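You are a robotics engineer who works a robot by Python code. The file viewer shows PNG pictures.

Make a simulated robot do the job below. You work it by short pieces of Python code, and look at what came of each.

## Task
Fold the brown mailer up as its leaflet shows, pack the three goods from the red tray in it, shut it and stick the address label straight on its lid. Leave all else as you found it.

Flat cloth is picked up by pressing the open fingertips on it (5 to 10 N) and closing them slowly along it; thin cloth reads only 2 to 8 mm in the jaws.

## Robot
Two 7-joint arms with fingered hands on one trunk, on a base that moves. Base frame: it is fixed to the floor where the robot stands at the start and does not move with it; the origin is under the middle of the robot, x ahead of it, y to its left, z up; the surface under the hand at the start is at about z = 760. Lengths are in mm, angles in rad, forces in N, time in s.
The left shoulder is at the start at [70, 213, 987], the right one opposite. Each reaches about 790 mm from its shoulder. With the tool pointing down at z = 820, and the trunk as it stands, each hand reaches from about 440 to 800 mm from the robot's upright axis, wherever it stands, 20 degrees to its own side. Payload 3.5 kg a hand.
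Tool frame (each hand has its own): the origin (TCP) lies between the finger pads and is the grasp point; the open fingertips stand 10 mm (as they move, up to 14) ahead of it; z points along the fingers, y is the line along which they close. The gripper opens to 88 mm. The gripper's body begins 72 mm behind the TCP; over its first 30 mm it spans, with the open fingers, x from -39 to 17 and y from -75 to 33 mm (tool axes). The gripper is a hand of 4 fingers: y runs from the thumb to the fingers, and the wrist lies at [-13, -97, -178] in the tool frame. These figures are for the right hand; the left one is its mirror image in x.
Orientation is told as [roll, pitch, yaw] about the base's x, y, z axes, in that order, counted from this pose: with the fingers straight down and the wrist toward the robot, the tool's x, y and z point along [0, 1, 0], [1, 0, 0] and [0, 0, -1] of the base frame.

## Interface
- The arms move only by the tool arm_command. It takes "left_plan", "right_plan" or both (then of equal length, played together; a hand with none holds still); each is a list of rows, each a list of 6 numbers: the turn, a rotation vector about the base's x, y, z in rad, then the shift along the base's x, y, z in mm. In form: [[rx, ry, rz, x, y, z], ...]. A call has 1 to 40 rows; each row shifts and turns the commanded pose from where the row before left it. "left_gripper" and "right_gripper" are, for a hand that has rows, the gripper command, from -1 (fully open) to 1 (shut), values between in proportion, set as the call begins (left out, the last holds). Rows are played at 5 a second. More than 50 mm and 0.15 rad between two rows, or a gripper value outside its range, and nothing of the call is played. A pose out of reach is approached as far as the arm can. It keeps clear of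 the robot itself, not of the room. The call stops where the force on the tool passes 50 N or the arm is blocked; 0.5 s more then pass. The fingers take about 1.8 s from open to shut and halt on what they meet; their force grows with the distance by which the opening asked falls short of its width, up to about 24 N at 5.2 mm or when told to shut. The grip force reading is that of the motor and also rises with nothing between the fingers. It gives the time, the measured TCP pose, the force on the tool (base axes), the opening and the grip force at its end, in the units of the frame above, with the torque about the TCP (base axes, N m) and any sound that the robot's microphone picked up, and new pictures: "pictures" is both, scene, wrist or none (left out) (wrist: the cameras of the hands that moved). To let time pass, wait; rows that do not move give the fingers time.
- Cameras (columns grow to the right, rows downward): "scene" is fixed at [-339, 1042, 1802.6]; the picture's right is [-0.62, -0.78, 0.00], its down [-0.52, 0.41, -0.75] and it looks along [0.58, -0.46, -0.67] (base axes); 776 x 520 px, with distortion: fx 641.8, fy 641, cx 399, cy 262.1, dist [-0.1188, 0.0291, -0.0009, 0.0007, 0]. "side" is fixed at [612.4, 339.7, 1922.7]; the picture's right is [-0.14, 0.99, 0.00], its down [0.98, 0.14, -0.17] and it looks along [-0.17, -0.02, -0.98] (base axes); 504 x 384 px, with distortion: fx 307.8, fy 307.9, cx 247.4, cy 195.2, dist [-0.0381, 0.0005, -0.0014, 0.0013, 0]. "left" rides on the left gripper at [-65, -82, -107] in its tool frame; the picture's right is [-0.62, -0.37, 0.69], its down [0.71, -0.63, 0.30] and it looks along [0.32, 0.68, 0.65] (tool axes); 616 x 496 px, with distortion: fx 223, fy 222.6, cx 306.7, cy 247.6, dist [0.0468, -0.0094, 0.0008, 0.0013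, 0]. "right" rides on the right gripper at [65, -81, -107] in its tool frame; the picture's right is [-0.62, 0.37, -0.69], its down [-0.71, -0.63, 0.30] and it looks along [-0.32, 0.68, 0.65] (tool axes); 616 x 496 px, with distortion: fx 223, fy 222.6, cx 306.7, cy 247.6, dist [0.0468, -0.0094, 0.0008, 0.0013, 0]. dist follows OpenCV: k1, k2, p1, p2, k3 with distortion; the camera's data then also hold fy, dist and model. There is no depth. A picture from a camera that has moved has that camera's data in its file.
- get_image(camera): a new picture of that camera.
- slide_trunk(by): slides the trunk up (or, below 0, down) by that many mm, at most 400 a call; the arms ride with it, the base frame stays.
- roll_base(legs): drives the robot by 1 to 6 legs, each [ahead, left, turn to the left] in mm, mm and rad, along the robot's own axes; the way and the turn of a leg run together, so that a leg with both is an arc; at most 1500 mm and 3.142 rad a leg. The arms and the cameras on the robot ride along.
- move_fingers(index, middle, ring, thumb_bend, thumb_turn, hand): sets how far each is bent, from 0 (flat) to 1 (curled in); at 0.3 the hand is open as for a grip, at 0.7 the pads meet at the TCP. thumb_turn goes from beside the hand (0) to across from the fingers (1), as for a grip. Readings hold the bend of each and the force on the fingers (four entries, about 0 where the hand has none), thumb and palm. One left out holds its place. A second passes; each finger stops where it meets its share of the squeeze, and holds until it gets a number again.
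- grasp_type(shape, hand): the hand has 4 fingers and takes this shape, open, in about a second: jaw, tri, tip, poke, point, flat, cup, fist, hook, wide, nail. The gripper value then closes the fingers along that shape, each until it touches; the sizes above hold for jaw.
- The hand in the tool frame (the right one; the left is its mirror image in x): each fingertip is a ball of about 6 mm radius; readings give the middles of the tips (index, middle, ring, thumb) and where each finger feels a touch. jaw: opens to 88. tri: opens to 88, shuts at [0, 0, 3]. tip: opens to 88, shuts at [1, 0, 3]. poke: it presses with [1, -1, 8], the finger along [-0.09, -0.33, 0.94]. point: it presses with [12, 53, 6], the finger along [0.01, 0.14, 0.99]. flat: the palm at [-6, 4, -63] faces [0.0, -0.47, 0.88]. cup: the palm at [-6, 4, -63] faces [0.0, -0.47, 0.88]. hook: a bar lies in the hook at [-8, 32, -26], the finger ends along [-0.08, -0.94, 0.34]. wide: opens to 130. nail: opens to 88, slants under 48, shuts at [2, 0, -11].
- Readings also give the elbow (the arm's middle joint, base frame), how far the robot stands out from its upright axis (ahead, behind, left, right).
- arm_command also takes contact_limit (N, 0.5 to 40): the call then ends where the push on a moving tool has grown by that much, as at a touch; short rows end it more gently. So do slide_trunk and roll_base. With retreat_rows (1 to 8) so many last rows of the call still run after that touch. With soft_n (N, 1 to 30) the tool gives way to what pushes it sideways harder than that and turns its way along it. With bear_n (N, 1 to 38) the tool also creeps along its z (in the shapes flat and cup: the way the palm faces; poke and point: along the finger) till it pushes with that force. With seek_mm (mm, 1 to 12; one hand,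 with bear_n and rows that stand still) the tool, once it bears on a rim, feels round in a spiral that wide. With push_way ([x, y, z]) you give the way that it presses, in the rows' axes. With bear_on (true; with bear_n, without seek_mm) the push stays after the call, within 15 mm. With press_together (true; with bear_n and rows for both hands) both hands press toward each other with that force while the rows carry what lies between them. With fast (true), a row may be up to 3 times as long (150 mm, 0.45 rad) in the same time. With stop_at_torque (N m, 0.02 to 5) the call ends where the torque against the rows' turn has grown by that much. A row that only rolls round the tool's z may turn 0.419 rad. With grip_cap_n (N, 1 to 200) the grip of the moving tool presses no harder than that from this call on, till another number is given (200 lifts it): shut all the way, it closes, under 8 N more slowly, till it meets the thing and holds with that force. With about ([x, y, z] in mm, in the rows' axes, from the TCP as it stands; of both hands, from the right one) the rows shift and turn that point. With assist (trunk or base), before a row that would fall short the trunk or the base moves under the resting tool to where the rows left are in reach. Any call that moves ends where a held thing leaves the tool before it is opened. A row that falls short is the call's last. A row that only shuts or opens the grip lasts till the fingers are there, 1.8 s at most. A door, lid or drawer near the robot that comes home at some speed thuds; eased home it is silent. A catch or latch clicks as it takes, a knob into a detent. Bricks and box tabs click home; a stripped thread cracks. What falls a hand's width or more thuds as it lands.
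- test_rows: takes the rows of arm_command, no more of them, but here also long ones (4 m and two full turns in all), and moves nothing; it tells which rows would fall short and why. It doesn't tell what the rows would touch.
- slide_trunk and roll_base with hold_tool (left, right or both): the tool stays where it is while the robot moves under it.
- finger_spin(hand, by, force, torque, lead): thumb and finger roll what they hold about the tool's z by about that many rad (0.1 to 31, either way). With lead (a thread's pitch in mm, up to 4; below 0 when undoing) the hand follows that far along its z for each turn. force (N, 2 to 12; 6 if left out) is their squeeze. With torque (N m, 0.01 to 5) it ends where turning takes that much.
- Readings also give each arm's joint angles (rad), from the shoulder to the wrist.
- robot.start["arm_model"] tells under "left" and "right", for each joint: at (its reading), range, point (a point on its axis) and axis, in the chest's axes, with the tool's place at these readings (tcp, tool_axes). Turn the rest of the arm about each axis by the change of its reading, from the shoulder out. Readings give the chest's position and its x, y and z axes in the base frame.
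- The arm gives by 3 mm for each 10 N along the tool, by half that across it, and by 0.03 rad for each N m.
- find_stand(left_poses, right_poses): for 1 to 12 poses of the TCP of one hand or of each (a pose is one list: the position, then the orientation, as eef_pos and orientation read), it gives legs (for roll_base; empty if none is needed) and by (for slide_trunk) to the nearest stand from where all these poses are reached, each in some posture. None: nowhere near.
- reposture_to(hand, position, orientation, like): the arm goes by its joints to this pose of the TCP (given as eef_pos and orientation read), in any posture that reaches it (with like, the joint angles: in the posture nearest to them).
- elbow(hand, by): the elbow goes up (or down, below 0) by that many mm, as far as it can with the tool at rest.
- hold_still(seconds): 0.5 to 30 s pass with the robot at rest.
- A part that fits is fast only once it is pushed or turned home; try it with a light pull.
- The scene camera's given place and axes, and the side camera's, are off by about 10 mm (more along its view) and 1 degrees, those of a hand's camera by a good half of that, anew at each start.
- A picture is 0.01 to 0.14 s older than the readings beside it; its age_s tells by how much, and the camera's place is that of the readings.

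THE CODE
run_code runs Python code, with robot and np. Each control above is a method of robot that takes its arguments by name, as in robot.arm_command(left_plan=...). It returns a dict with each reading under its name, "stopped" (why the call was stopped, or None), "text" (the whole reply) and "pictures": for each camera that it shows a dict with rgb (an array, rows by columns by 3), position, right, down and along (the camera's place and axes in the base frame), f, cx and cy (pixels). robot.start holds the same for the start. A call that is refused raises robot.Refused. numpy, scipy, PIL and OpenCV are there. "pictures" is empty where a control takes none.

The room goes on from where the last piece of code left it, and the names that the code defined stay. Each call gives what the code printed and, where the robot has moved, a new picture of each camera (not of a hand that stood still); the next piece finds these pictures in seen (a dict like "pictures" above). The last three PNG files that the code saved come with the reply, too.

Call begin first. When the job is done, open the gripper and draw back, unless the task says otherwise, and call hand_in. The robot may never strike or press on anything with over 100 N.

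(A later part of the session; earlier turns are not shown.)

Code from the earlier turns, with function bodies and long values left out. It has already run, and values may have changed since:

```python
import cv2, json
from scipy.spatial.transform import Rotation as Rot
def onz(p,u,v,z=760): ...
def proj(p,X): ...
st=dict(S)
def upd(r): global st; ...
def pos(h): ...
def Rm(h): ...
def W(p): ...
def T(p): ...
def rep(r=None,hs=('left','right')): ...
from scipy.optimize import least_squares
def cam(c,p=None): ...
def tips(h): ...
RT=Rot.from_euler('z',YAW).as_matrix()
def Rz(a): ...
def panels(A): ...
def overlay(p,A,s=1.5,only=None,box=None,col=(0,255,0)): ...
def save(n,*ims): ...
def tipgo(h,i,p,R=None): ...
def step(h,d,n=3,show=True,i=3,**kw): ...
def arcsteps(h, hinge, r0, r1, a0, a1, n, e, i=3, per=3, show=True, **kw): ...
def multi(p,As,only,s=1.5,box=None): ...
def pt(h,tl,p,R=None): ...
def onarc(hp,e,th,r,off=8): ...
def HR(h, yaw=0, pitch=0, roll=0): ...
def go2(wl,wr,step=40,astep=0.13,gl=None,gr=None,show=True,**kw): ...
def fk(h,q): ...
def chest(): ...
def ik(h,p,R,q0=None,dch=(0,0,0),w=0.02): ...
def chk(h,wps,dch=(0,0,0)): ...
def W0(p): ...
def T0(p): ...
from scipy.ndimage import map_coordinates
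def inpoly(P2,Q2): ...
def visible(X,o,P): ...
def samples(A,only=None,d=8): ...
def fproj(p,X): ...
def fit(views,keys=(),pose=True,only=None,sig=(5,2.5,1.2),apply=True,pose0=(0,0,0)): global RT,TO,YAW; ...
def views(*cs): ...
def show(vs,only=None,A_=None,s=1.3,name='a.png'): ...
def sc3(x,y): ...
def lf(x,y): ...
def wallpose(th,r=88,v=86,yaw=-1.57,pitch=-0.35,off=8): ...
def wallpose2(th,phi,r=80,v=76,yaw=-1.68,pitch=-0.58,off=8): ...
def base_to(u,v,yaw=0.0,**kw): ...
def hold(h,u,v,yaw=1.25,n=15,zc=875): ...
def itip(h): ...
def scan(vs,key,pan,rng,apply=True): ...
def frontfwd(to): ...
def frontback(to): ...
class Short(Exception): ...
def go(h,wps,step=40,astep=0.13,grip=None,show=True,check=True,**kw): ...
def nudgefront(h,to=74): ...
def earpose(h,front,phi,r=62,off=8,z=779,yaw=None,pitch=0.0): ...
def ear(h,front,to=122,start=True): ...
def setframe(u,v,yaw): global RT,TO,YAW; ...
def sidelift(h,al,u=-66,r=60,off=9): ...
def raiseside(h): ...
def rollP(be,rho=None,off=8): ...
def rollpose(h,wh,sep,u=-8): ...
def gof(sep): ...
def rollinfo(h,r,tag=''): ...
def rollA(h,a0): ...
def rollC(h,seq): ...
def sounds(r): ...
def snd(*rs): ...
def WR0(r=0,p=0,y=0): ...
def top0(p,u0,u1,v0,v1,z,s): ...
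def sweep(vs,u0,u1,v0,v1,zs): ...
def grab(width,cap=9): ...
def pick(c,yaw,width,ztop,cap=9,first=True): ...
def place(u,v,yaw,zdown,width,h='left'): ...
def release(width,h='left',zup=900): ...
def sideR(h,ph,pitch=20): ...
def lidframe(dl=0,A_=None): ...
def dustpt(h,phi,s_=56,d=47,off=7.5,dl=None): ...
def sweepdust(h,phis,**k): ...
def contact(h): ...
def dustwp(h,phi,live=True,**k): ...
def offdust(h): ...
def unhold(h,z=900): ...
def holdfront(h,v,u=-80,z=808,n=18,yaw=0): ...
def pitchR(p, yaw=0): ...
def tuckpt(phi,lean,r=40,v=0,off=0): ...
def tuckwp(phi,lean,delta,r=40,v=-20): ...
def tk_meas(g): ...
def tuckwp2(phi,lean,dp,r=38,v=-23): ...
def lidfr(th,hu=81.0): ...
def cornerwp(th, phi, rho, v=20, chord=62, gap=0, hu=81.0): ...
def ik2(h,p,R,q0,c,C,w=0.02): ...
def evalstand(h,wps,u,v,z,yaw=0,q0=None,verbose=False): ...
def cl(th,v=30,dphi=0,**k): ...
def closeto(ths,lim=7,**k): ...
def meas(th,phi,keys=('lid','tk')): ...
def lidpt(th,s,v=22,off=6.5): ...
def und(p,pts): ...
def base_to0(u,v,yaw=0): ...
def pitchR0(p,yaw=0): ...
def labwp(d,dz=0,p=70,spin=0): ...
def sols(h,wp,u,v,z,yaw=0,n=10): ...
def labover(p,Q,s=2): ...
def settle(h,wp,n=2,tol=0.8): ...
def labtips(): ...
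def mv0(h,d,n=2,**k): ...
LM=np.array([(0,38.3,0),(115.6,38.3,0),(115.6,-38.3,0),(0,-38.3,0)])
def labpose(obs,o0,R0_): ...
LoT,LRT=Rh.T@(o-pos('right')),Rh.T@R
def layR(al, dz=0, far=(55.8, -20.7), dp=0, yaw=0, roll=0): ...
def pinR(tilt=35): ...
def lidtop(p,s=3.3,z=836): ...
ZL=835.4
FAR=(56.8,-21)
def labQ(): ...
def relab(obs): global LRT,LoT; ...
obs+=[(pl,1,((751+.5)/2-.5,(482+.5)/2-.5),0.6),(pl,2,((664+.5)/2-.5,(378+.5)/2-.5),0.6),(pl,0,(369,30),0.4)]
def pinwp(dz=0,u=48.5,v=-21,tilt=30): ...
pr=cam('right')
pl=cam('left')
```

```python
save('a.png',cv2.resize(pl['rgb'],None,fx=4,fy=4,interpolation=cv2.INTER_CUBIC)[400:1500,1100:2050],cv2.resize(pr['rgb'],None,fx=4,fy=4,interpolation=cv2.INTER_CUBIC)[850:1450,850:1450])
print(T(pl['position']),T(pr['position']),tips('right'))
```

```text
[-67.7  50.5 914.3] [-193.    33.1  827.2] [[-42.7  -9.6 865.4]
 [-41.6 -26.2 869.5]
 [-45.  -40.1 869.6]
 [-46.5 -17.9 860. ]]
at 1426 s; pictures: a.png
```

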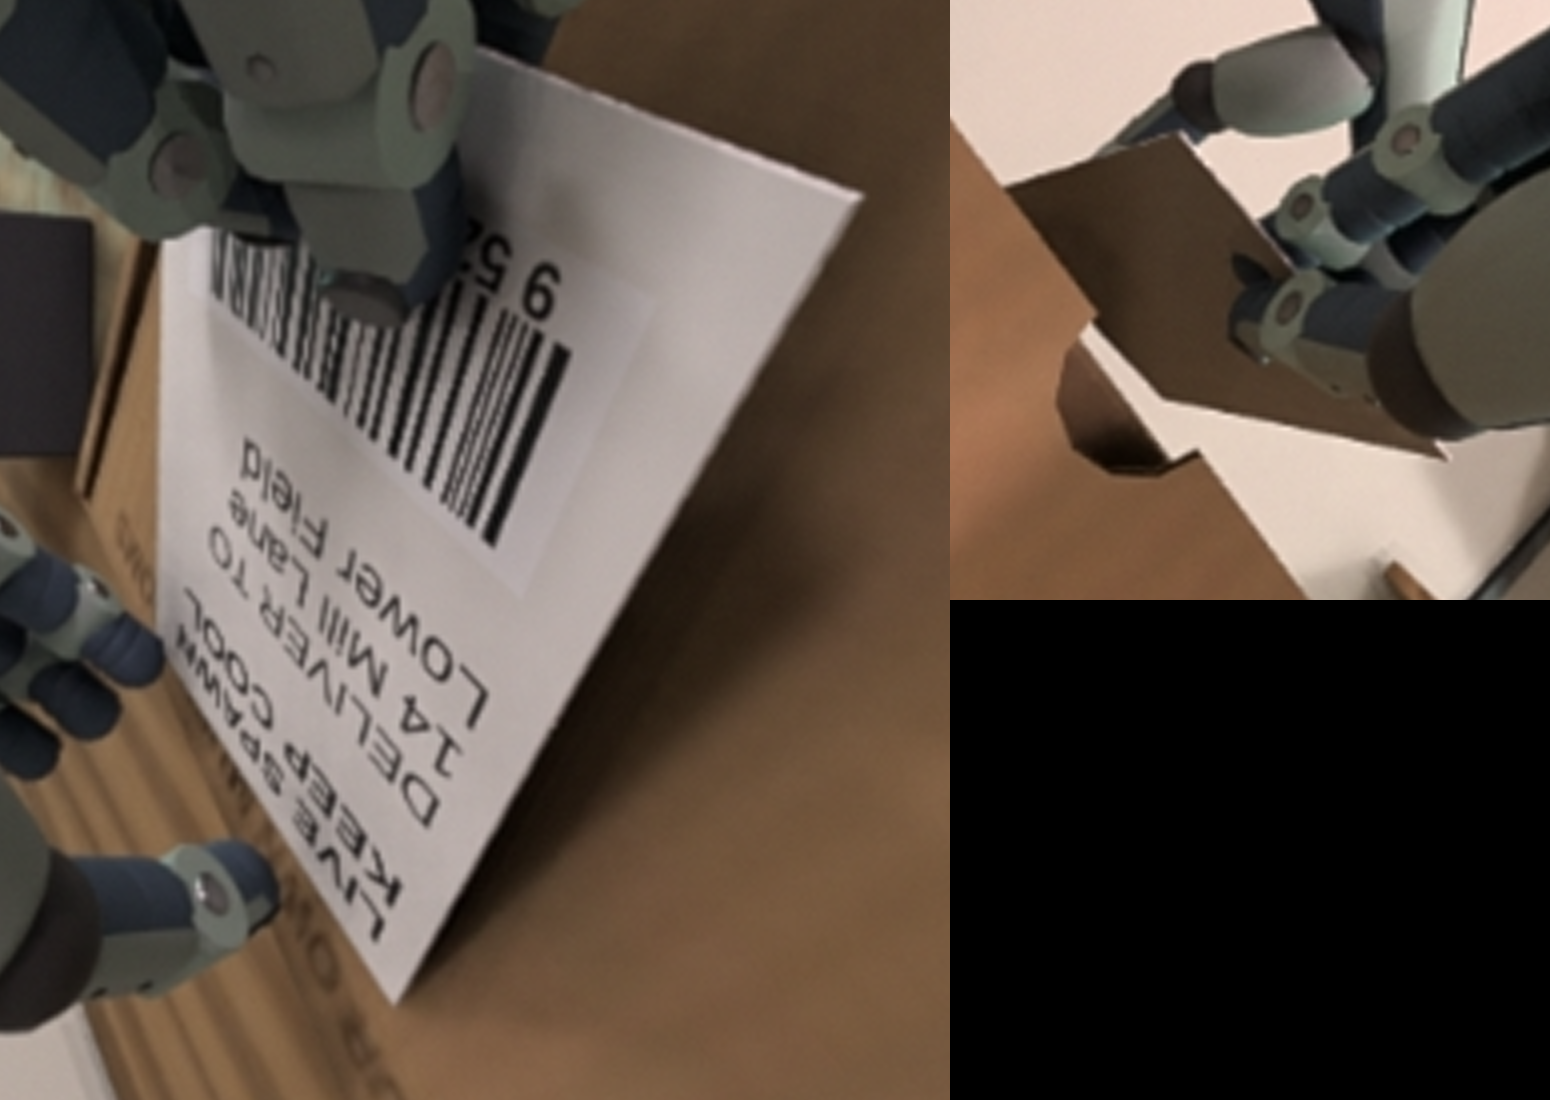

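View /workdir/runs/start0/a.png

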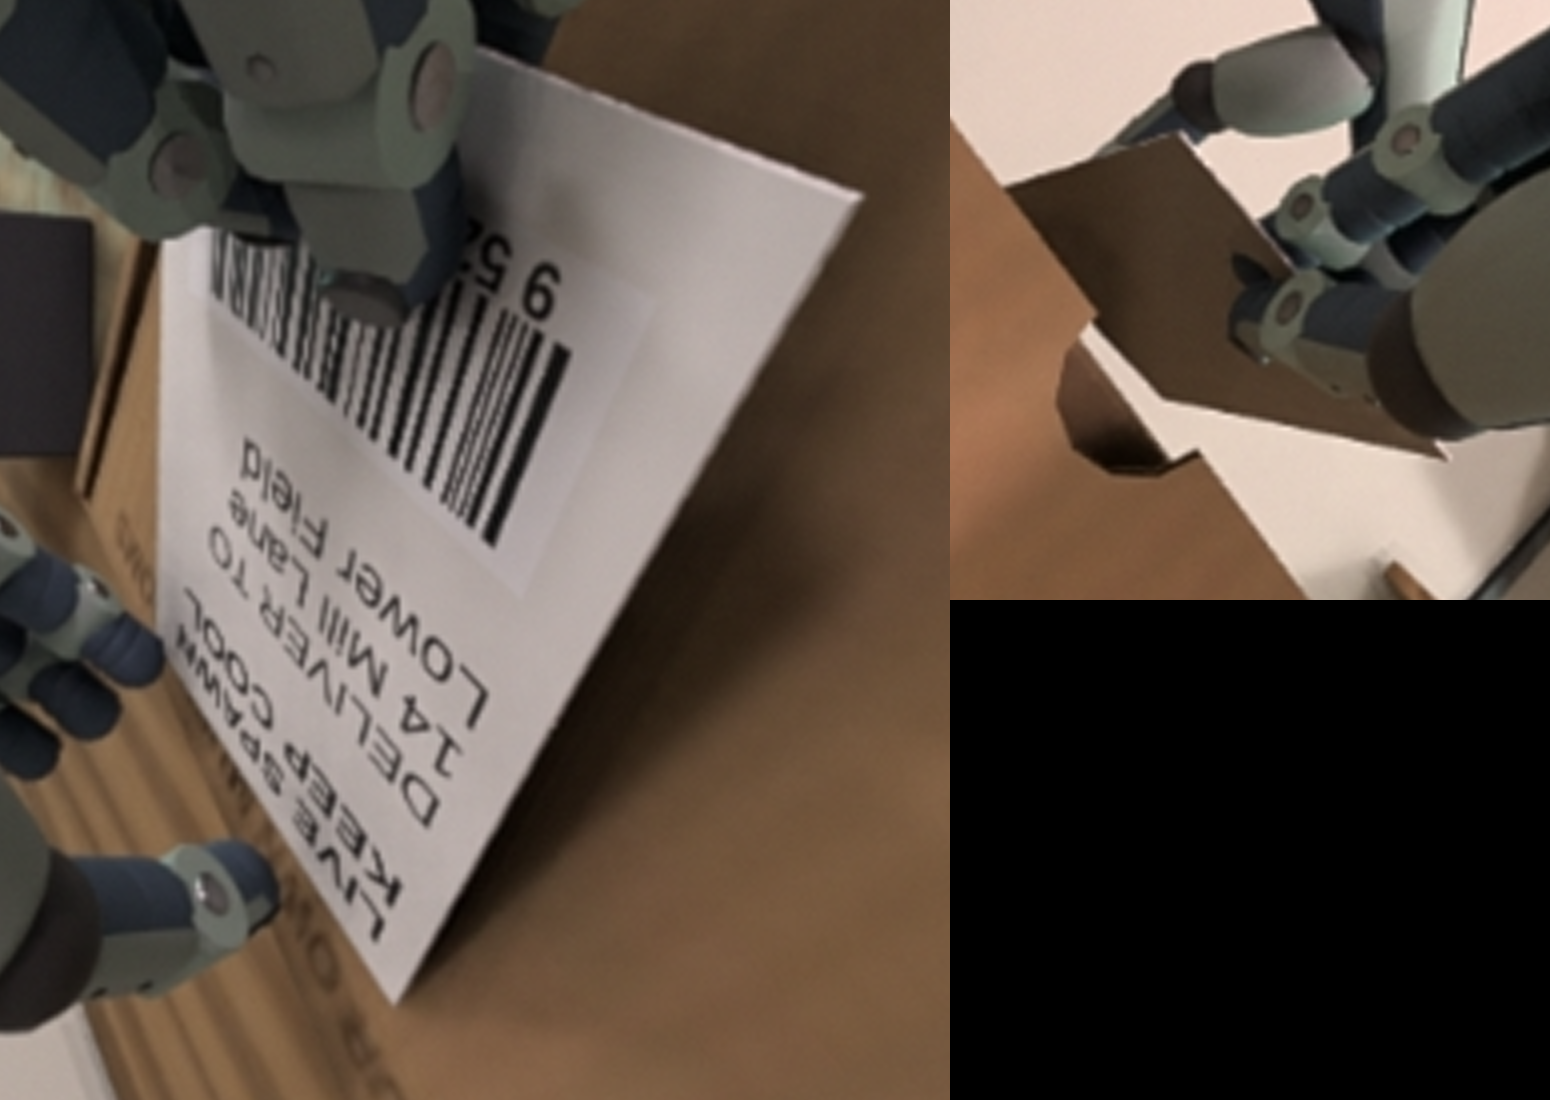

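```python
f4=lambda x,y,ox,oy:((x+ox+.5)/4-.5,(y+oy+.5)/4-.5)
obs=[(pl,0,f4(863,194,1100,400),1),(pl,1,f4(396,1005,1100,400),1),(pl,2,f4(157,650,1100,400),0.7),(pr,0,f4(1181-950,133,850,850),1),(pr,2,f4(1165-950,399,850,850),1),(pr,3,f4(1448-950,460,850,850),1)]
LoT0,LRT0=LoT.copy(),LRT.copy(); relab(obs)
```

```text
res [-0.4 -0.6 -0.5  0.  -0.7 -1.5 -1.6 -0.3 -1.7 -0.2 -0.7 -1. ]
in tool [-1.4 -7.8 -8.7] box ypr [ 2.2 13.2 -6.7] [array([-58.5,  18.4, 860.7]), array([ 54. ,  22.6, 834.3]), array([ 58.9, -53.3, 843. ]), array([-53.6, -57.5, 869.4])]
at 1426 s; pictures: none, as the robot has not moved
```

```python
w=layR(13.8,0,far=FAR); print(T(w[0]),T(pos('right')),np.degrees(Rot.from_matrix(RT.T@w[1]@Rm('right').T@RT).as_rotvec()))
r=go('right',[w],step=1.5,astep=0.025,contact_limit=3); upd(robot.hold_still(seconds=0.5))
pr=cam('right'); pl=cam('left')
save('a.png',labover(pl,labQ(),4)[400:1500,1100:2050],labover(pr,labQ(),4)[850:1450,850:1450]); print([T(x) for x in labQ()])
```

```text
[-44.2 -19.3 865.9] [-45.  -16.9 867.9] [ 6.5  0.7 -3.7]
right pT [-44.8 -21.  865. ] oT [-0.122, -1.088, 0.118] FT [-0.1 -0.7  0.4] w 0.2 ff [9.0, 2.6, 1.9, 0.1, 13.2, 0.0]
[array([-56.3,  16. , 861.7]), array([ 55.9,  16. , 833.6]), array([ 56. , -60.6, 834.1]), array([-56.2, -60.6, 862.2])]
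at 1429 s; pictures: scene, right, side, a.png
```

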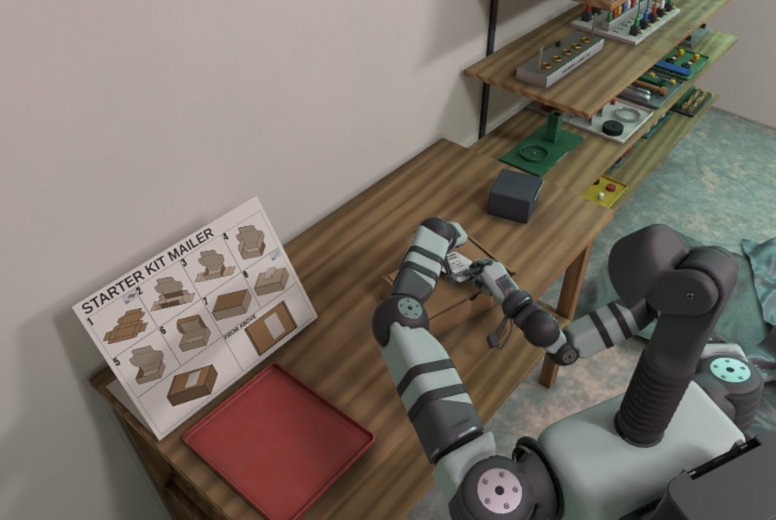

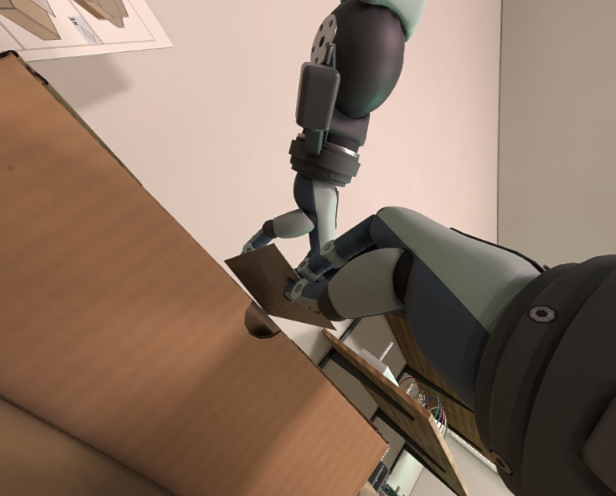

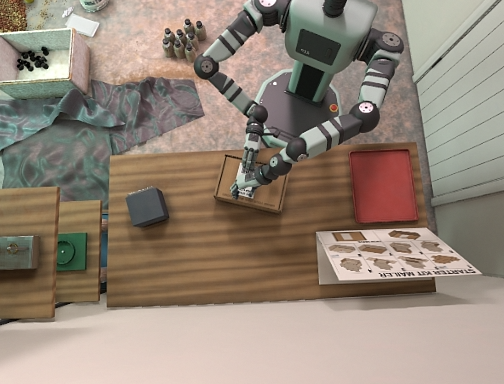

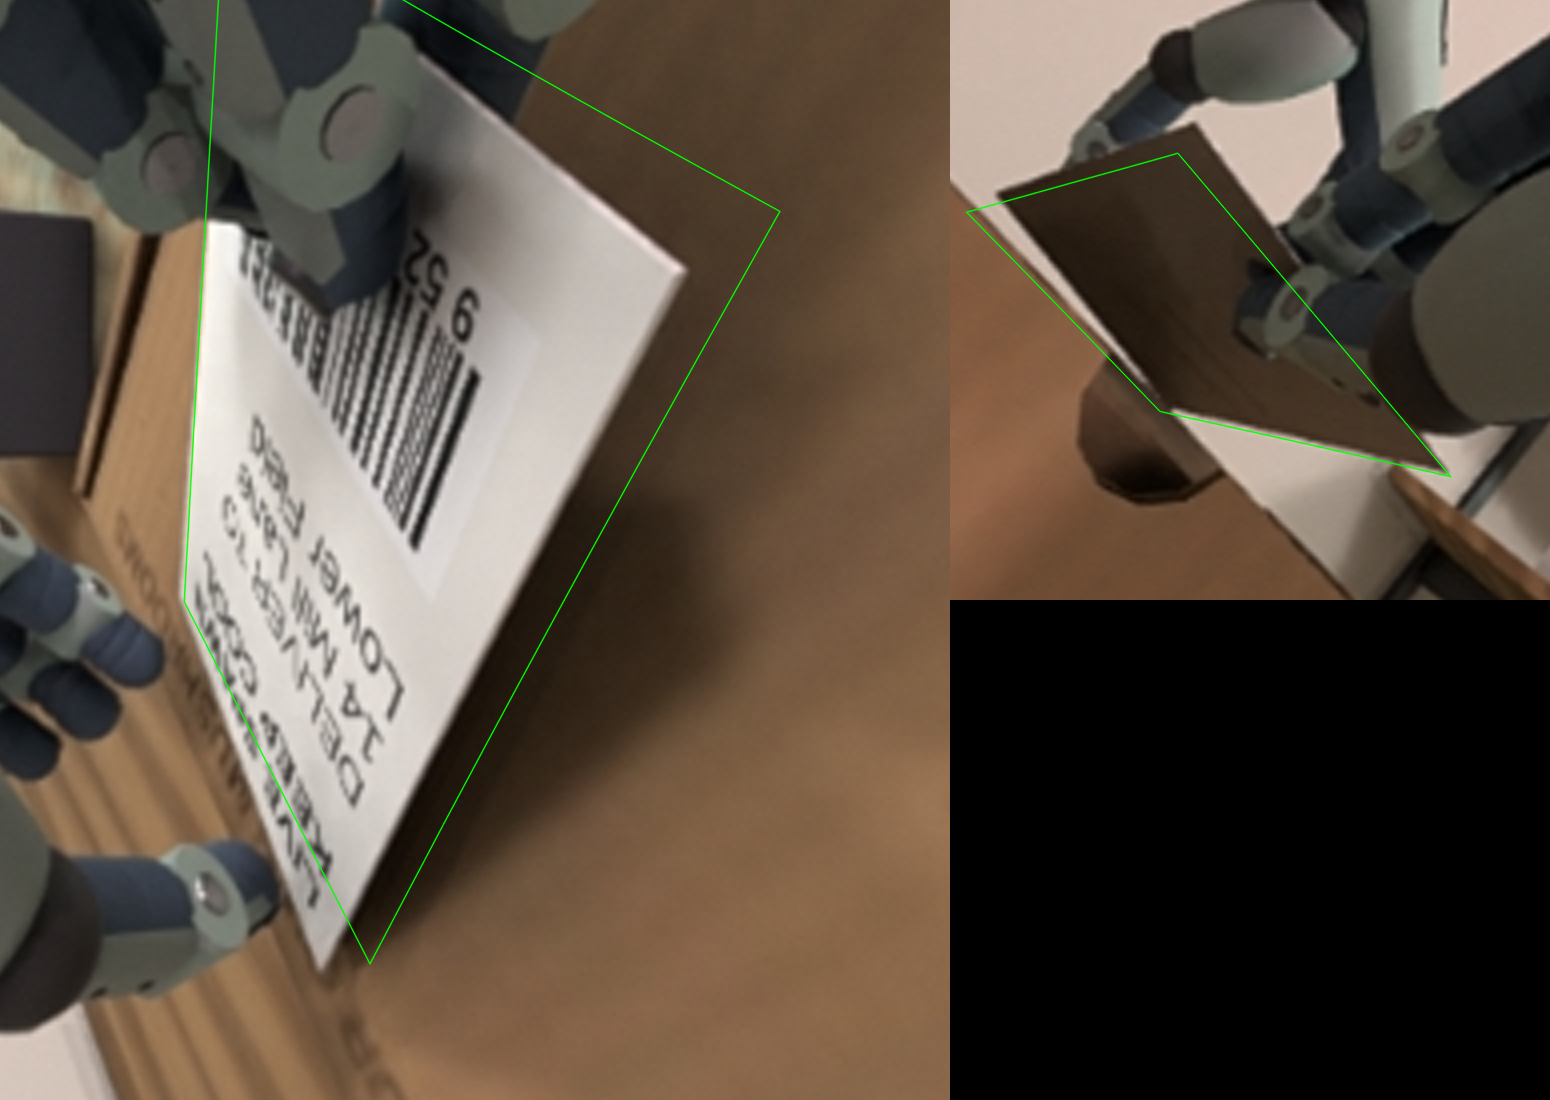

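```python
obs=[(pl,0,f4(686,270,1100,400),1),(pl,1,f4(321,972,1100,400),1),(pl,2,f4(181,600,1100,400),1),(pr,0,f4(1195-950,123,850,850),.7),(pr,1,f4(997-950,192,850,850),.7),(pr,2,f4(1170-950,408,850,850),.7),(pr,3,f4(1445-950,470,850,850),.7)]
relab(obs)
print([T(onz(pl,*o[2],z=835.4)) for o in obs[1:3]])
save('a.png',lidtop(pl,z=835.5))
```

```text
res [-0.  -0.1 -0.4  0.6 -0.8 -0.6 -0.2 -0.3 -1.1  0.7 -0.9  0.5  0.1  0.2]
in tool [-0.  -4.7 -8.9] box ypr [-1.4 13.5  4.2] [array([-53.4,  17.4, 867.5]), array([ 59. ,  14.8, 840.5]), array([ 55.8, -61.6, 835.1]), array([-56.5, -58.9, 862. ])]
[array([ 67. ,  12.2, 835.4]), array([ 54.7, -59.9, 835.4])]
at 1429 s; pictures: a.png
```

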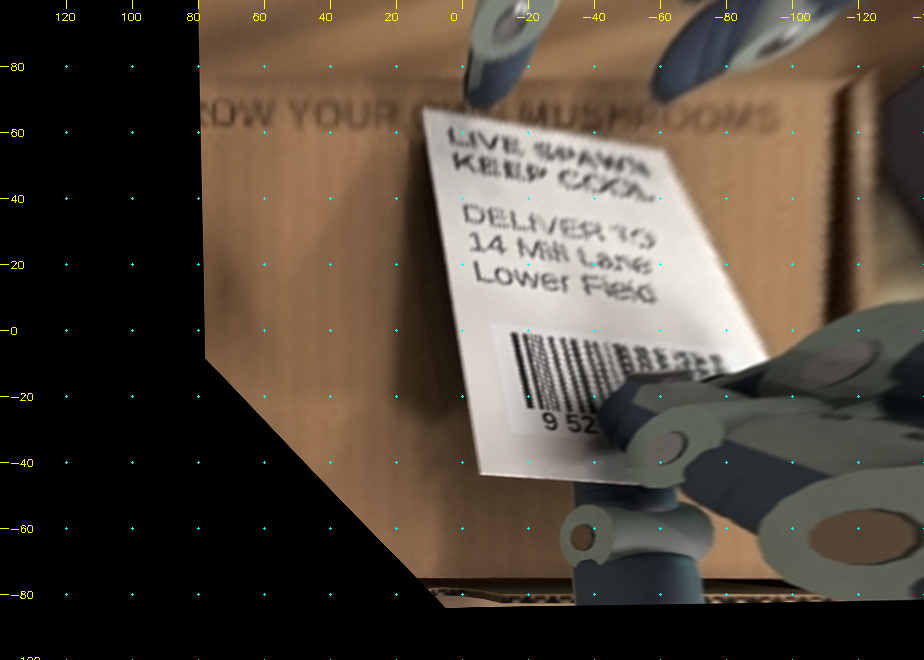

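```python
rv=RT@np.radians([-2.6,0,1.5]); r=upd(robot.arm_command(right_plan=[[*map(float,rv/3),*map(float,RT@np.array([0,0.4,0])/3)]]*3+[[0]*6]*2)); rep(r,('right',))
pr=cam('right'); pl=cam('left')
w=layR(13.5,0,far=FAR); Rl=RT@Rot.from_euler('ZYX',[0,np.radians(13.5),0]).as_matrix(); Qd=W([FAR[0],FAR[1],ZL])-Rl[:,0]*115.6+LM@Rl.T
save('a.png',labover(pl,Qd,4)[400:1500,1100:2050],labover(pr,Qd,4)[850:1450,850:1450]); save('b.png',lidtop(pl,z=835.5))
```

```text
right pT [-45.9 -17.4 864. ] oT [-0.216, -1.081, 0.23] FT [0.4 0.1 0.6] w 0.2 ff [9.7, 2.7, 1.3, 0.0, 13.0, 0.1]
at 1430 s; pictures: scene, right, side, a.png, b.png
```

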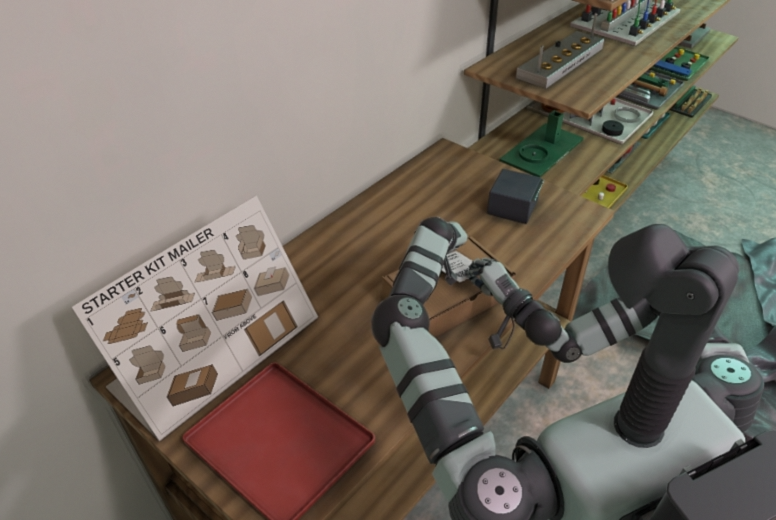

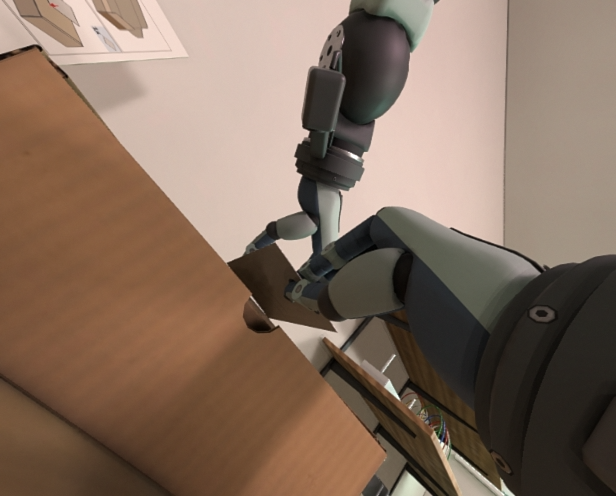

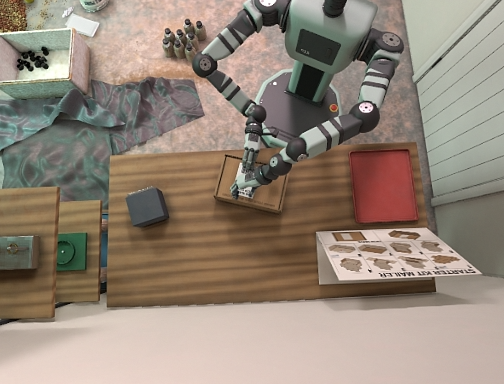

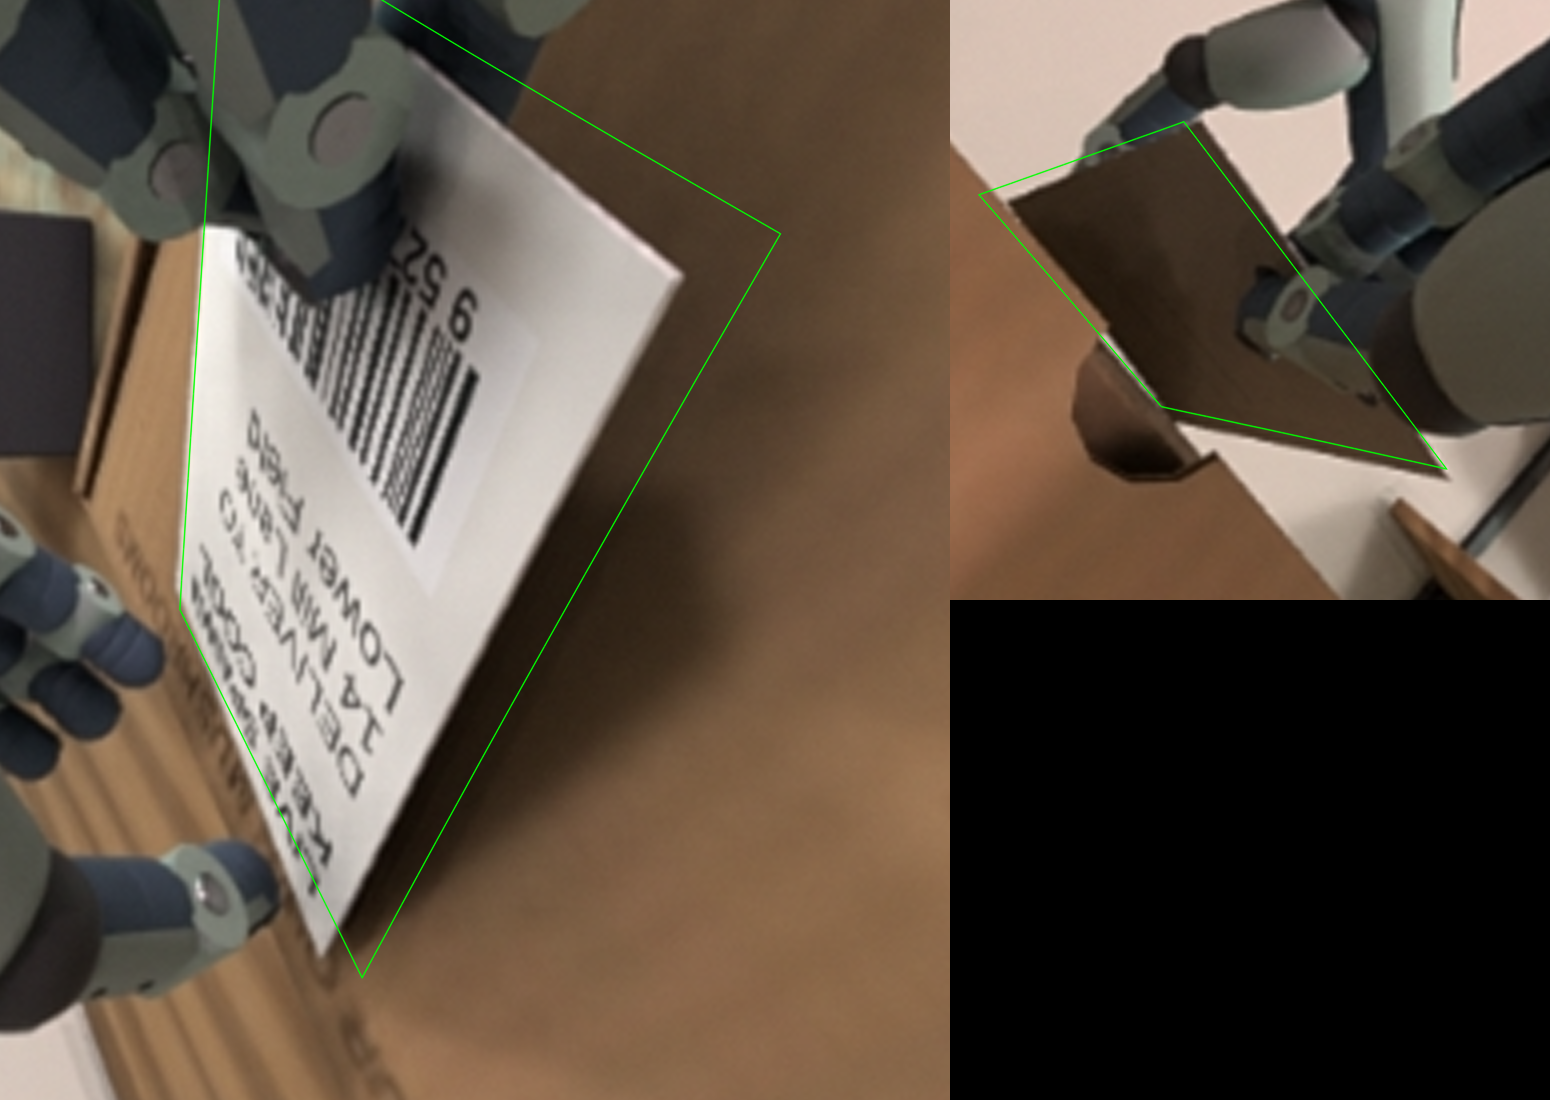

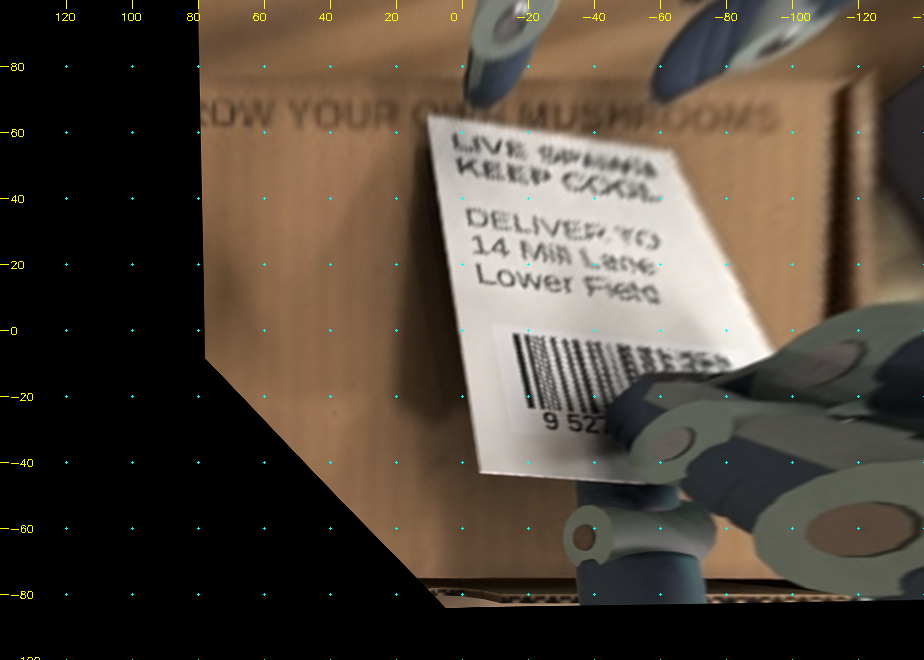

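```python
obs=[(pl,0,f4(683,274,1100,400),1),(pl,1,f4(322,958,1100,400),1),(pl,2,f4(175,590,1100,400),1),(pr,0,f4(1199-950,118,850,850),.7),(pr,1,f4(1008-950,203,850,850),.7),(pr,2,f4(1175-950,421,850,850),.7),(pr,3,f4(1450-950,479,850,850),.7)]
relab(obs)
t=np.array(st['right_fingertips']); print('tips in label frame',((t-LoT)@LRT).round(1), st['right_touch'])
```

```text
res [-0.  -0.1 -0.5 -0.4 -0.3 -0.1 -0.2 -0.2 -1.1 -0.3 -0.8  0.  -0.3 -0.3]
in tool [-4.4 -4.8 -7.2] box ypr [-2.  13.4  2.9] [array([-52.5,  15.9, 865.4]), array([ 59.8,  12. , 838.6]), array([ 56.3, -64.4, 834.8]), array([-56.1, -60.5, 861.6])]
tips in label frame [[ 11.1   7.5   3.1]
 [ 11.   -4.1   4.3]
 [  6.9 -18.    4.7]
 [  8.2   4.3  -3.6]] [[3.4, -0.7, 5.0], [-7.4, -2.8, 3.5], [-21.9, -6.6, -0.8], [0.3, -3.3, 1.2]]
at 1430 s; pictures: none, as the robot has not moved
```

```python
def autolab(vs,apply=True):
    global LoT,LRT
    Rh=Rm('right'); o0=pos('right')+Rh@LoT; R0_=Rh@LRT
    S=[];D=[]
    for a,b in zip(LM,np.roll(LM,-1,0)):
        k=int(np.linalg.norm(b-a)/3); S.append(a+np.outer((np.arange(k)+.5)/k,b-a)); D.append(np.tile((b-a)/np.linalg.norm(b-a),(k,1)))
    S=np.vstack(S);D=np.vstack(D); x=np.zeros(6)
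    I=cv2.GaussianBlur(vs[0]['rgb'].astype('f4'),(0,0),0.7); Bl=I[...,2]  # white label vs brown lid in blue channel
    for rngpx in (14,8,4,3):
        R=Rot.from_rotvec(x[3:]).as_matrix()@R0_; X=o0+x[:3]+S@R.T; p=vs[0]
        uv=proj(p,X); t=proj(p,X+D@R.T)-uv; t/=np.linalg.norm(t,axis=1)[:,None]; n=np.c_[t[:,1],-t[:,0]]; cen=uv.mean(0); n*=np.sign(((uv-cen)*n).sum(1))[:,None]
        ss=np.arange(-rngpx,rngpx+.01,0.25); val=np.array([map_coordinates(Bl,(uv+n*s)[:,::-1].T,order=1) for s in ss]); g=val[:-8]-val[8:]
        ok_=(val[:-8]>120); g=np.where(ok_,g,0)
        # outermost strong edge
        j=np.array([ (lambda c: c[np.argmax(g[c,i]*(c>=c.max()-6))] if len(c) else 0)(np.where(g[:,i]>max(30,0.6*g[:,i].max()))[0]) for i in range(len(uv))]); good=g[j,np.arange(len(uv))]>30
        tgt=uv+n*ss[j+4][:,None]
        def f(y):
            R=Rot.from_rotvec(y[3:]).as_matrix()@R0_; e=((proj(p,o0+y[:3]+S@R.T)-tgt)*n).sum(1)[good]; return np.r_[e,y[:3]*0.05]
        s=least_squares(f,x,loss='cauchy',f_scale=0.5,x_scale=[1,1,1,.01,.01,.01]); x=s.x
    R=Rot.from_rotvec(x[3:]).as_matrix()@R0_; o=o0+x[:3]; Q=o+LM@R.T
    print('n',good.sum(),'inl',(np.abs(s.fun[:-3])<0.7).sum(),'ypr',np.degrees(Rot.from_matrix(RT.T@R).as_euler('ZYX')).round(1),[T(q) for q in Q])
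    if apply: LoT,LRT=Rh.T@(o-pos('right')),Rh.T@R
    return Q
autolab([pl],apply=False)
rv=RT@np.radians([-1.0,0,2.0]); r=upd(robot.arm_command(right_plan=[[*map(float,rv/4),*map(float,RT@np.array([0,-2,0])/4)]]*4+[[0]*6]*3)); rep(r,('right',))
pr=cam('right'); pl=cam('left'); Q=autolab([pl])
save('a.png',labover(pl,Q,4)[400:1500,1100:2050],labover(pr,Q,4)[850:1450,850:1450])
```

```text
n 96 inl 96 ypr [-2.  13.8  3.3] [array([-53. ,  16.9, 866.9]), array([ 59.2,  13. , 839.3]), array([ 55.5, -63.4, 834.9]), array([-56.7, -59.5, 862.6])]
right pT [-45.  -20.9 864.4] oT [-0.246, -1.072, 0.289] FT [0.4 0.8 0.7] w 0.2 ff [10.0, 3.4, 1.6, 0.0, 14.4, 0.1]
n 93 inl 93 ypr [-1.5 14.2  2.8] [array([-53. ,  15.2, 867. ]), array([ 59. ,  12.3, 838.6]), array([ 56.2, -64.1, 835. ]), array([-55.8, -61.3, 863.4])]
at 1431 s; pictures: scene, right, side, a.png
```

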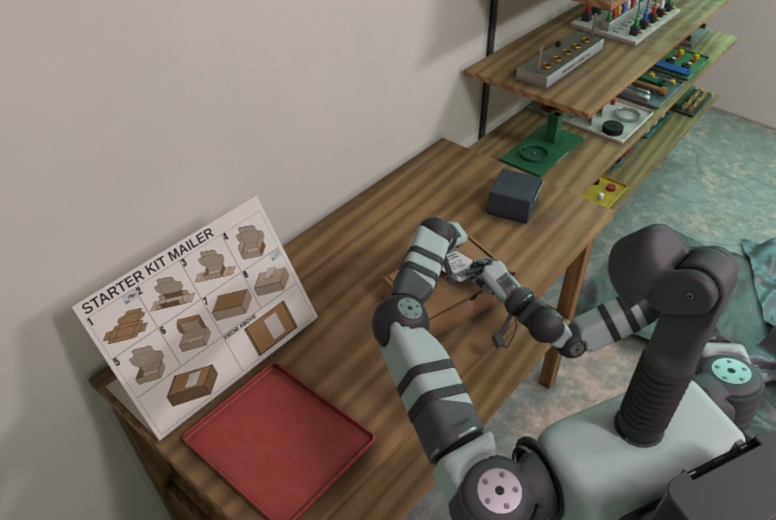

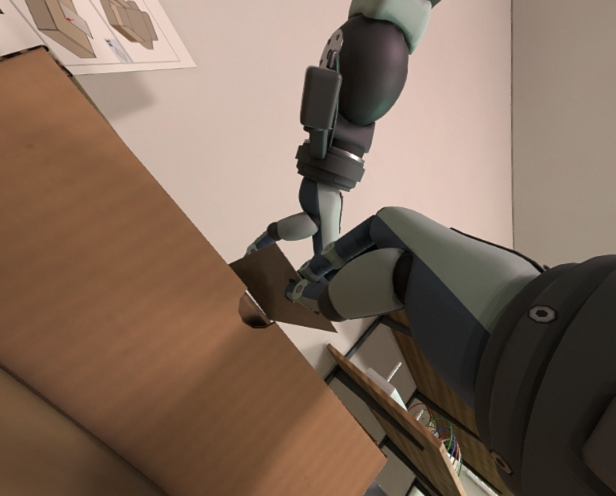

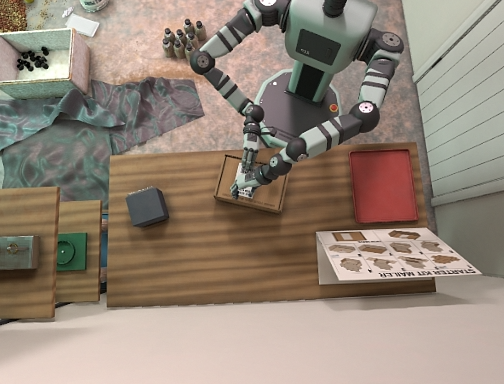

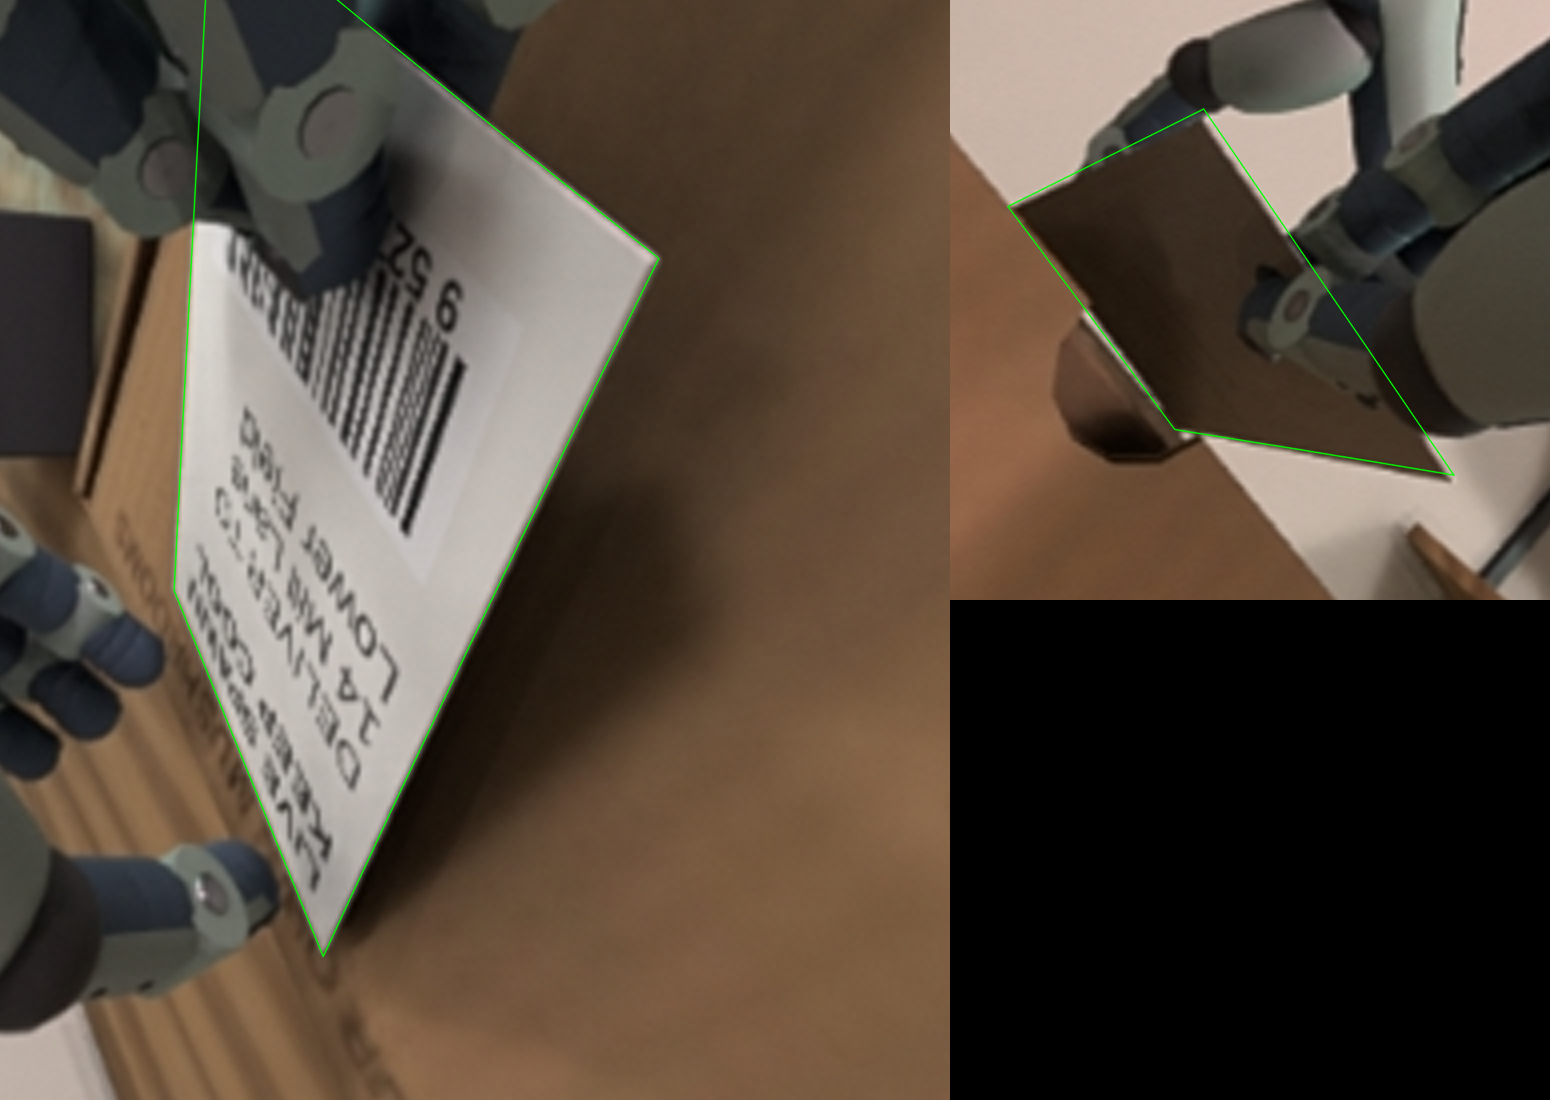

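```python
def rmove(*seq):
    rows=[]
    for rv,d,n in seq: rows+=[[*map(float,RT@np.radians(rv)/n),*map(float,RT@np.array(d,float)/n)]]*n
    r=upd(robot.arm_command(right_plan=rows+[[0]*6]*3)); rep(r,('right',)); return r
rmove(([0,0,0],[-3,3,3],3),([0,0,0],[2,0.5,-2],3))
pr=cam('right'); pl=cam('left'); Q=autolab([pl]); t=np.array(st['right_fingertips']); print(((t-LoT)@LRT).round(1))
save('a.png',labover(pl,Q,4)[400:1500,1100:2050],labover(pr,Q,4)[850:1450,850:1450])
```

```text
right pT [-45.7 -18.1 865.5] oT [-0.244, -1.072, 0.287] FT [0.2 0.1 0.1] w 0.2 ff [9.8, 2.4, 2.5, 0.0, 14.4, 0.1]
n 96 inl 95 ypr [ 2.1 15.4  1.3] [array([-56. ,  18.7, 867.2]), array([ 55.3,  22.9, 836.5]), array([ 57.8, -53.6, 834.9]), array([-53.6, -57.8, 865.6])]
[[ 13.4   6.3   2.4]
 [ 12.6  -9.1   3.1]
 [  8.4 -21.3   2.4]
 [  9.6   1.2  -4.6]]
at 1433 s; pictures: scene, right, side, a.png
```

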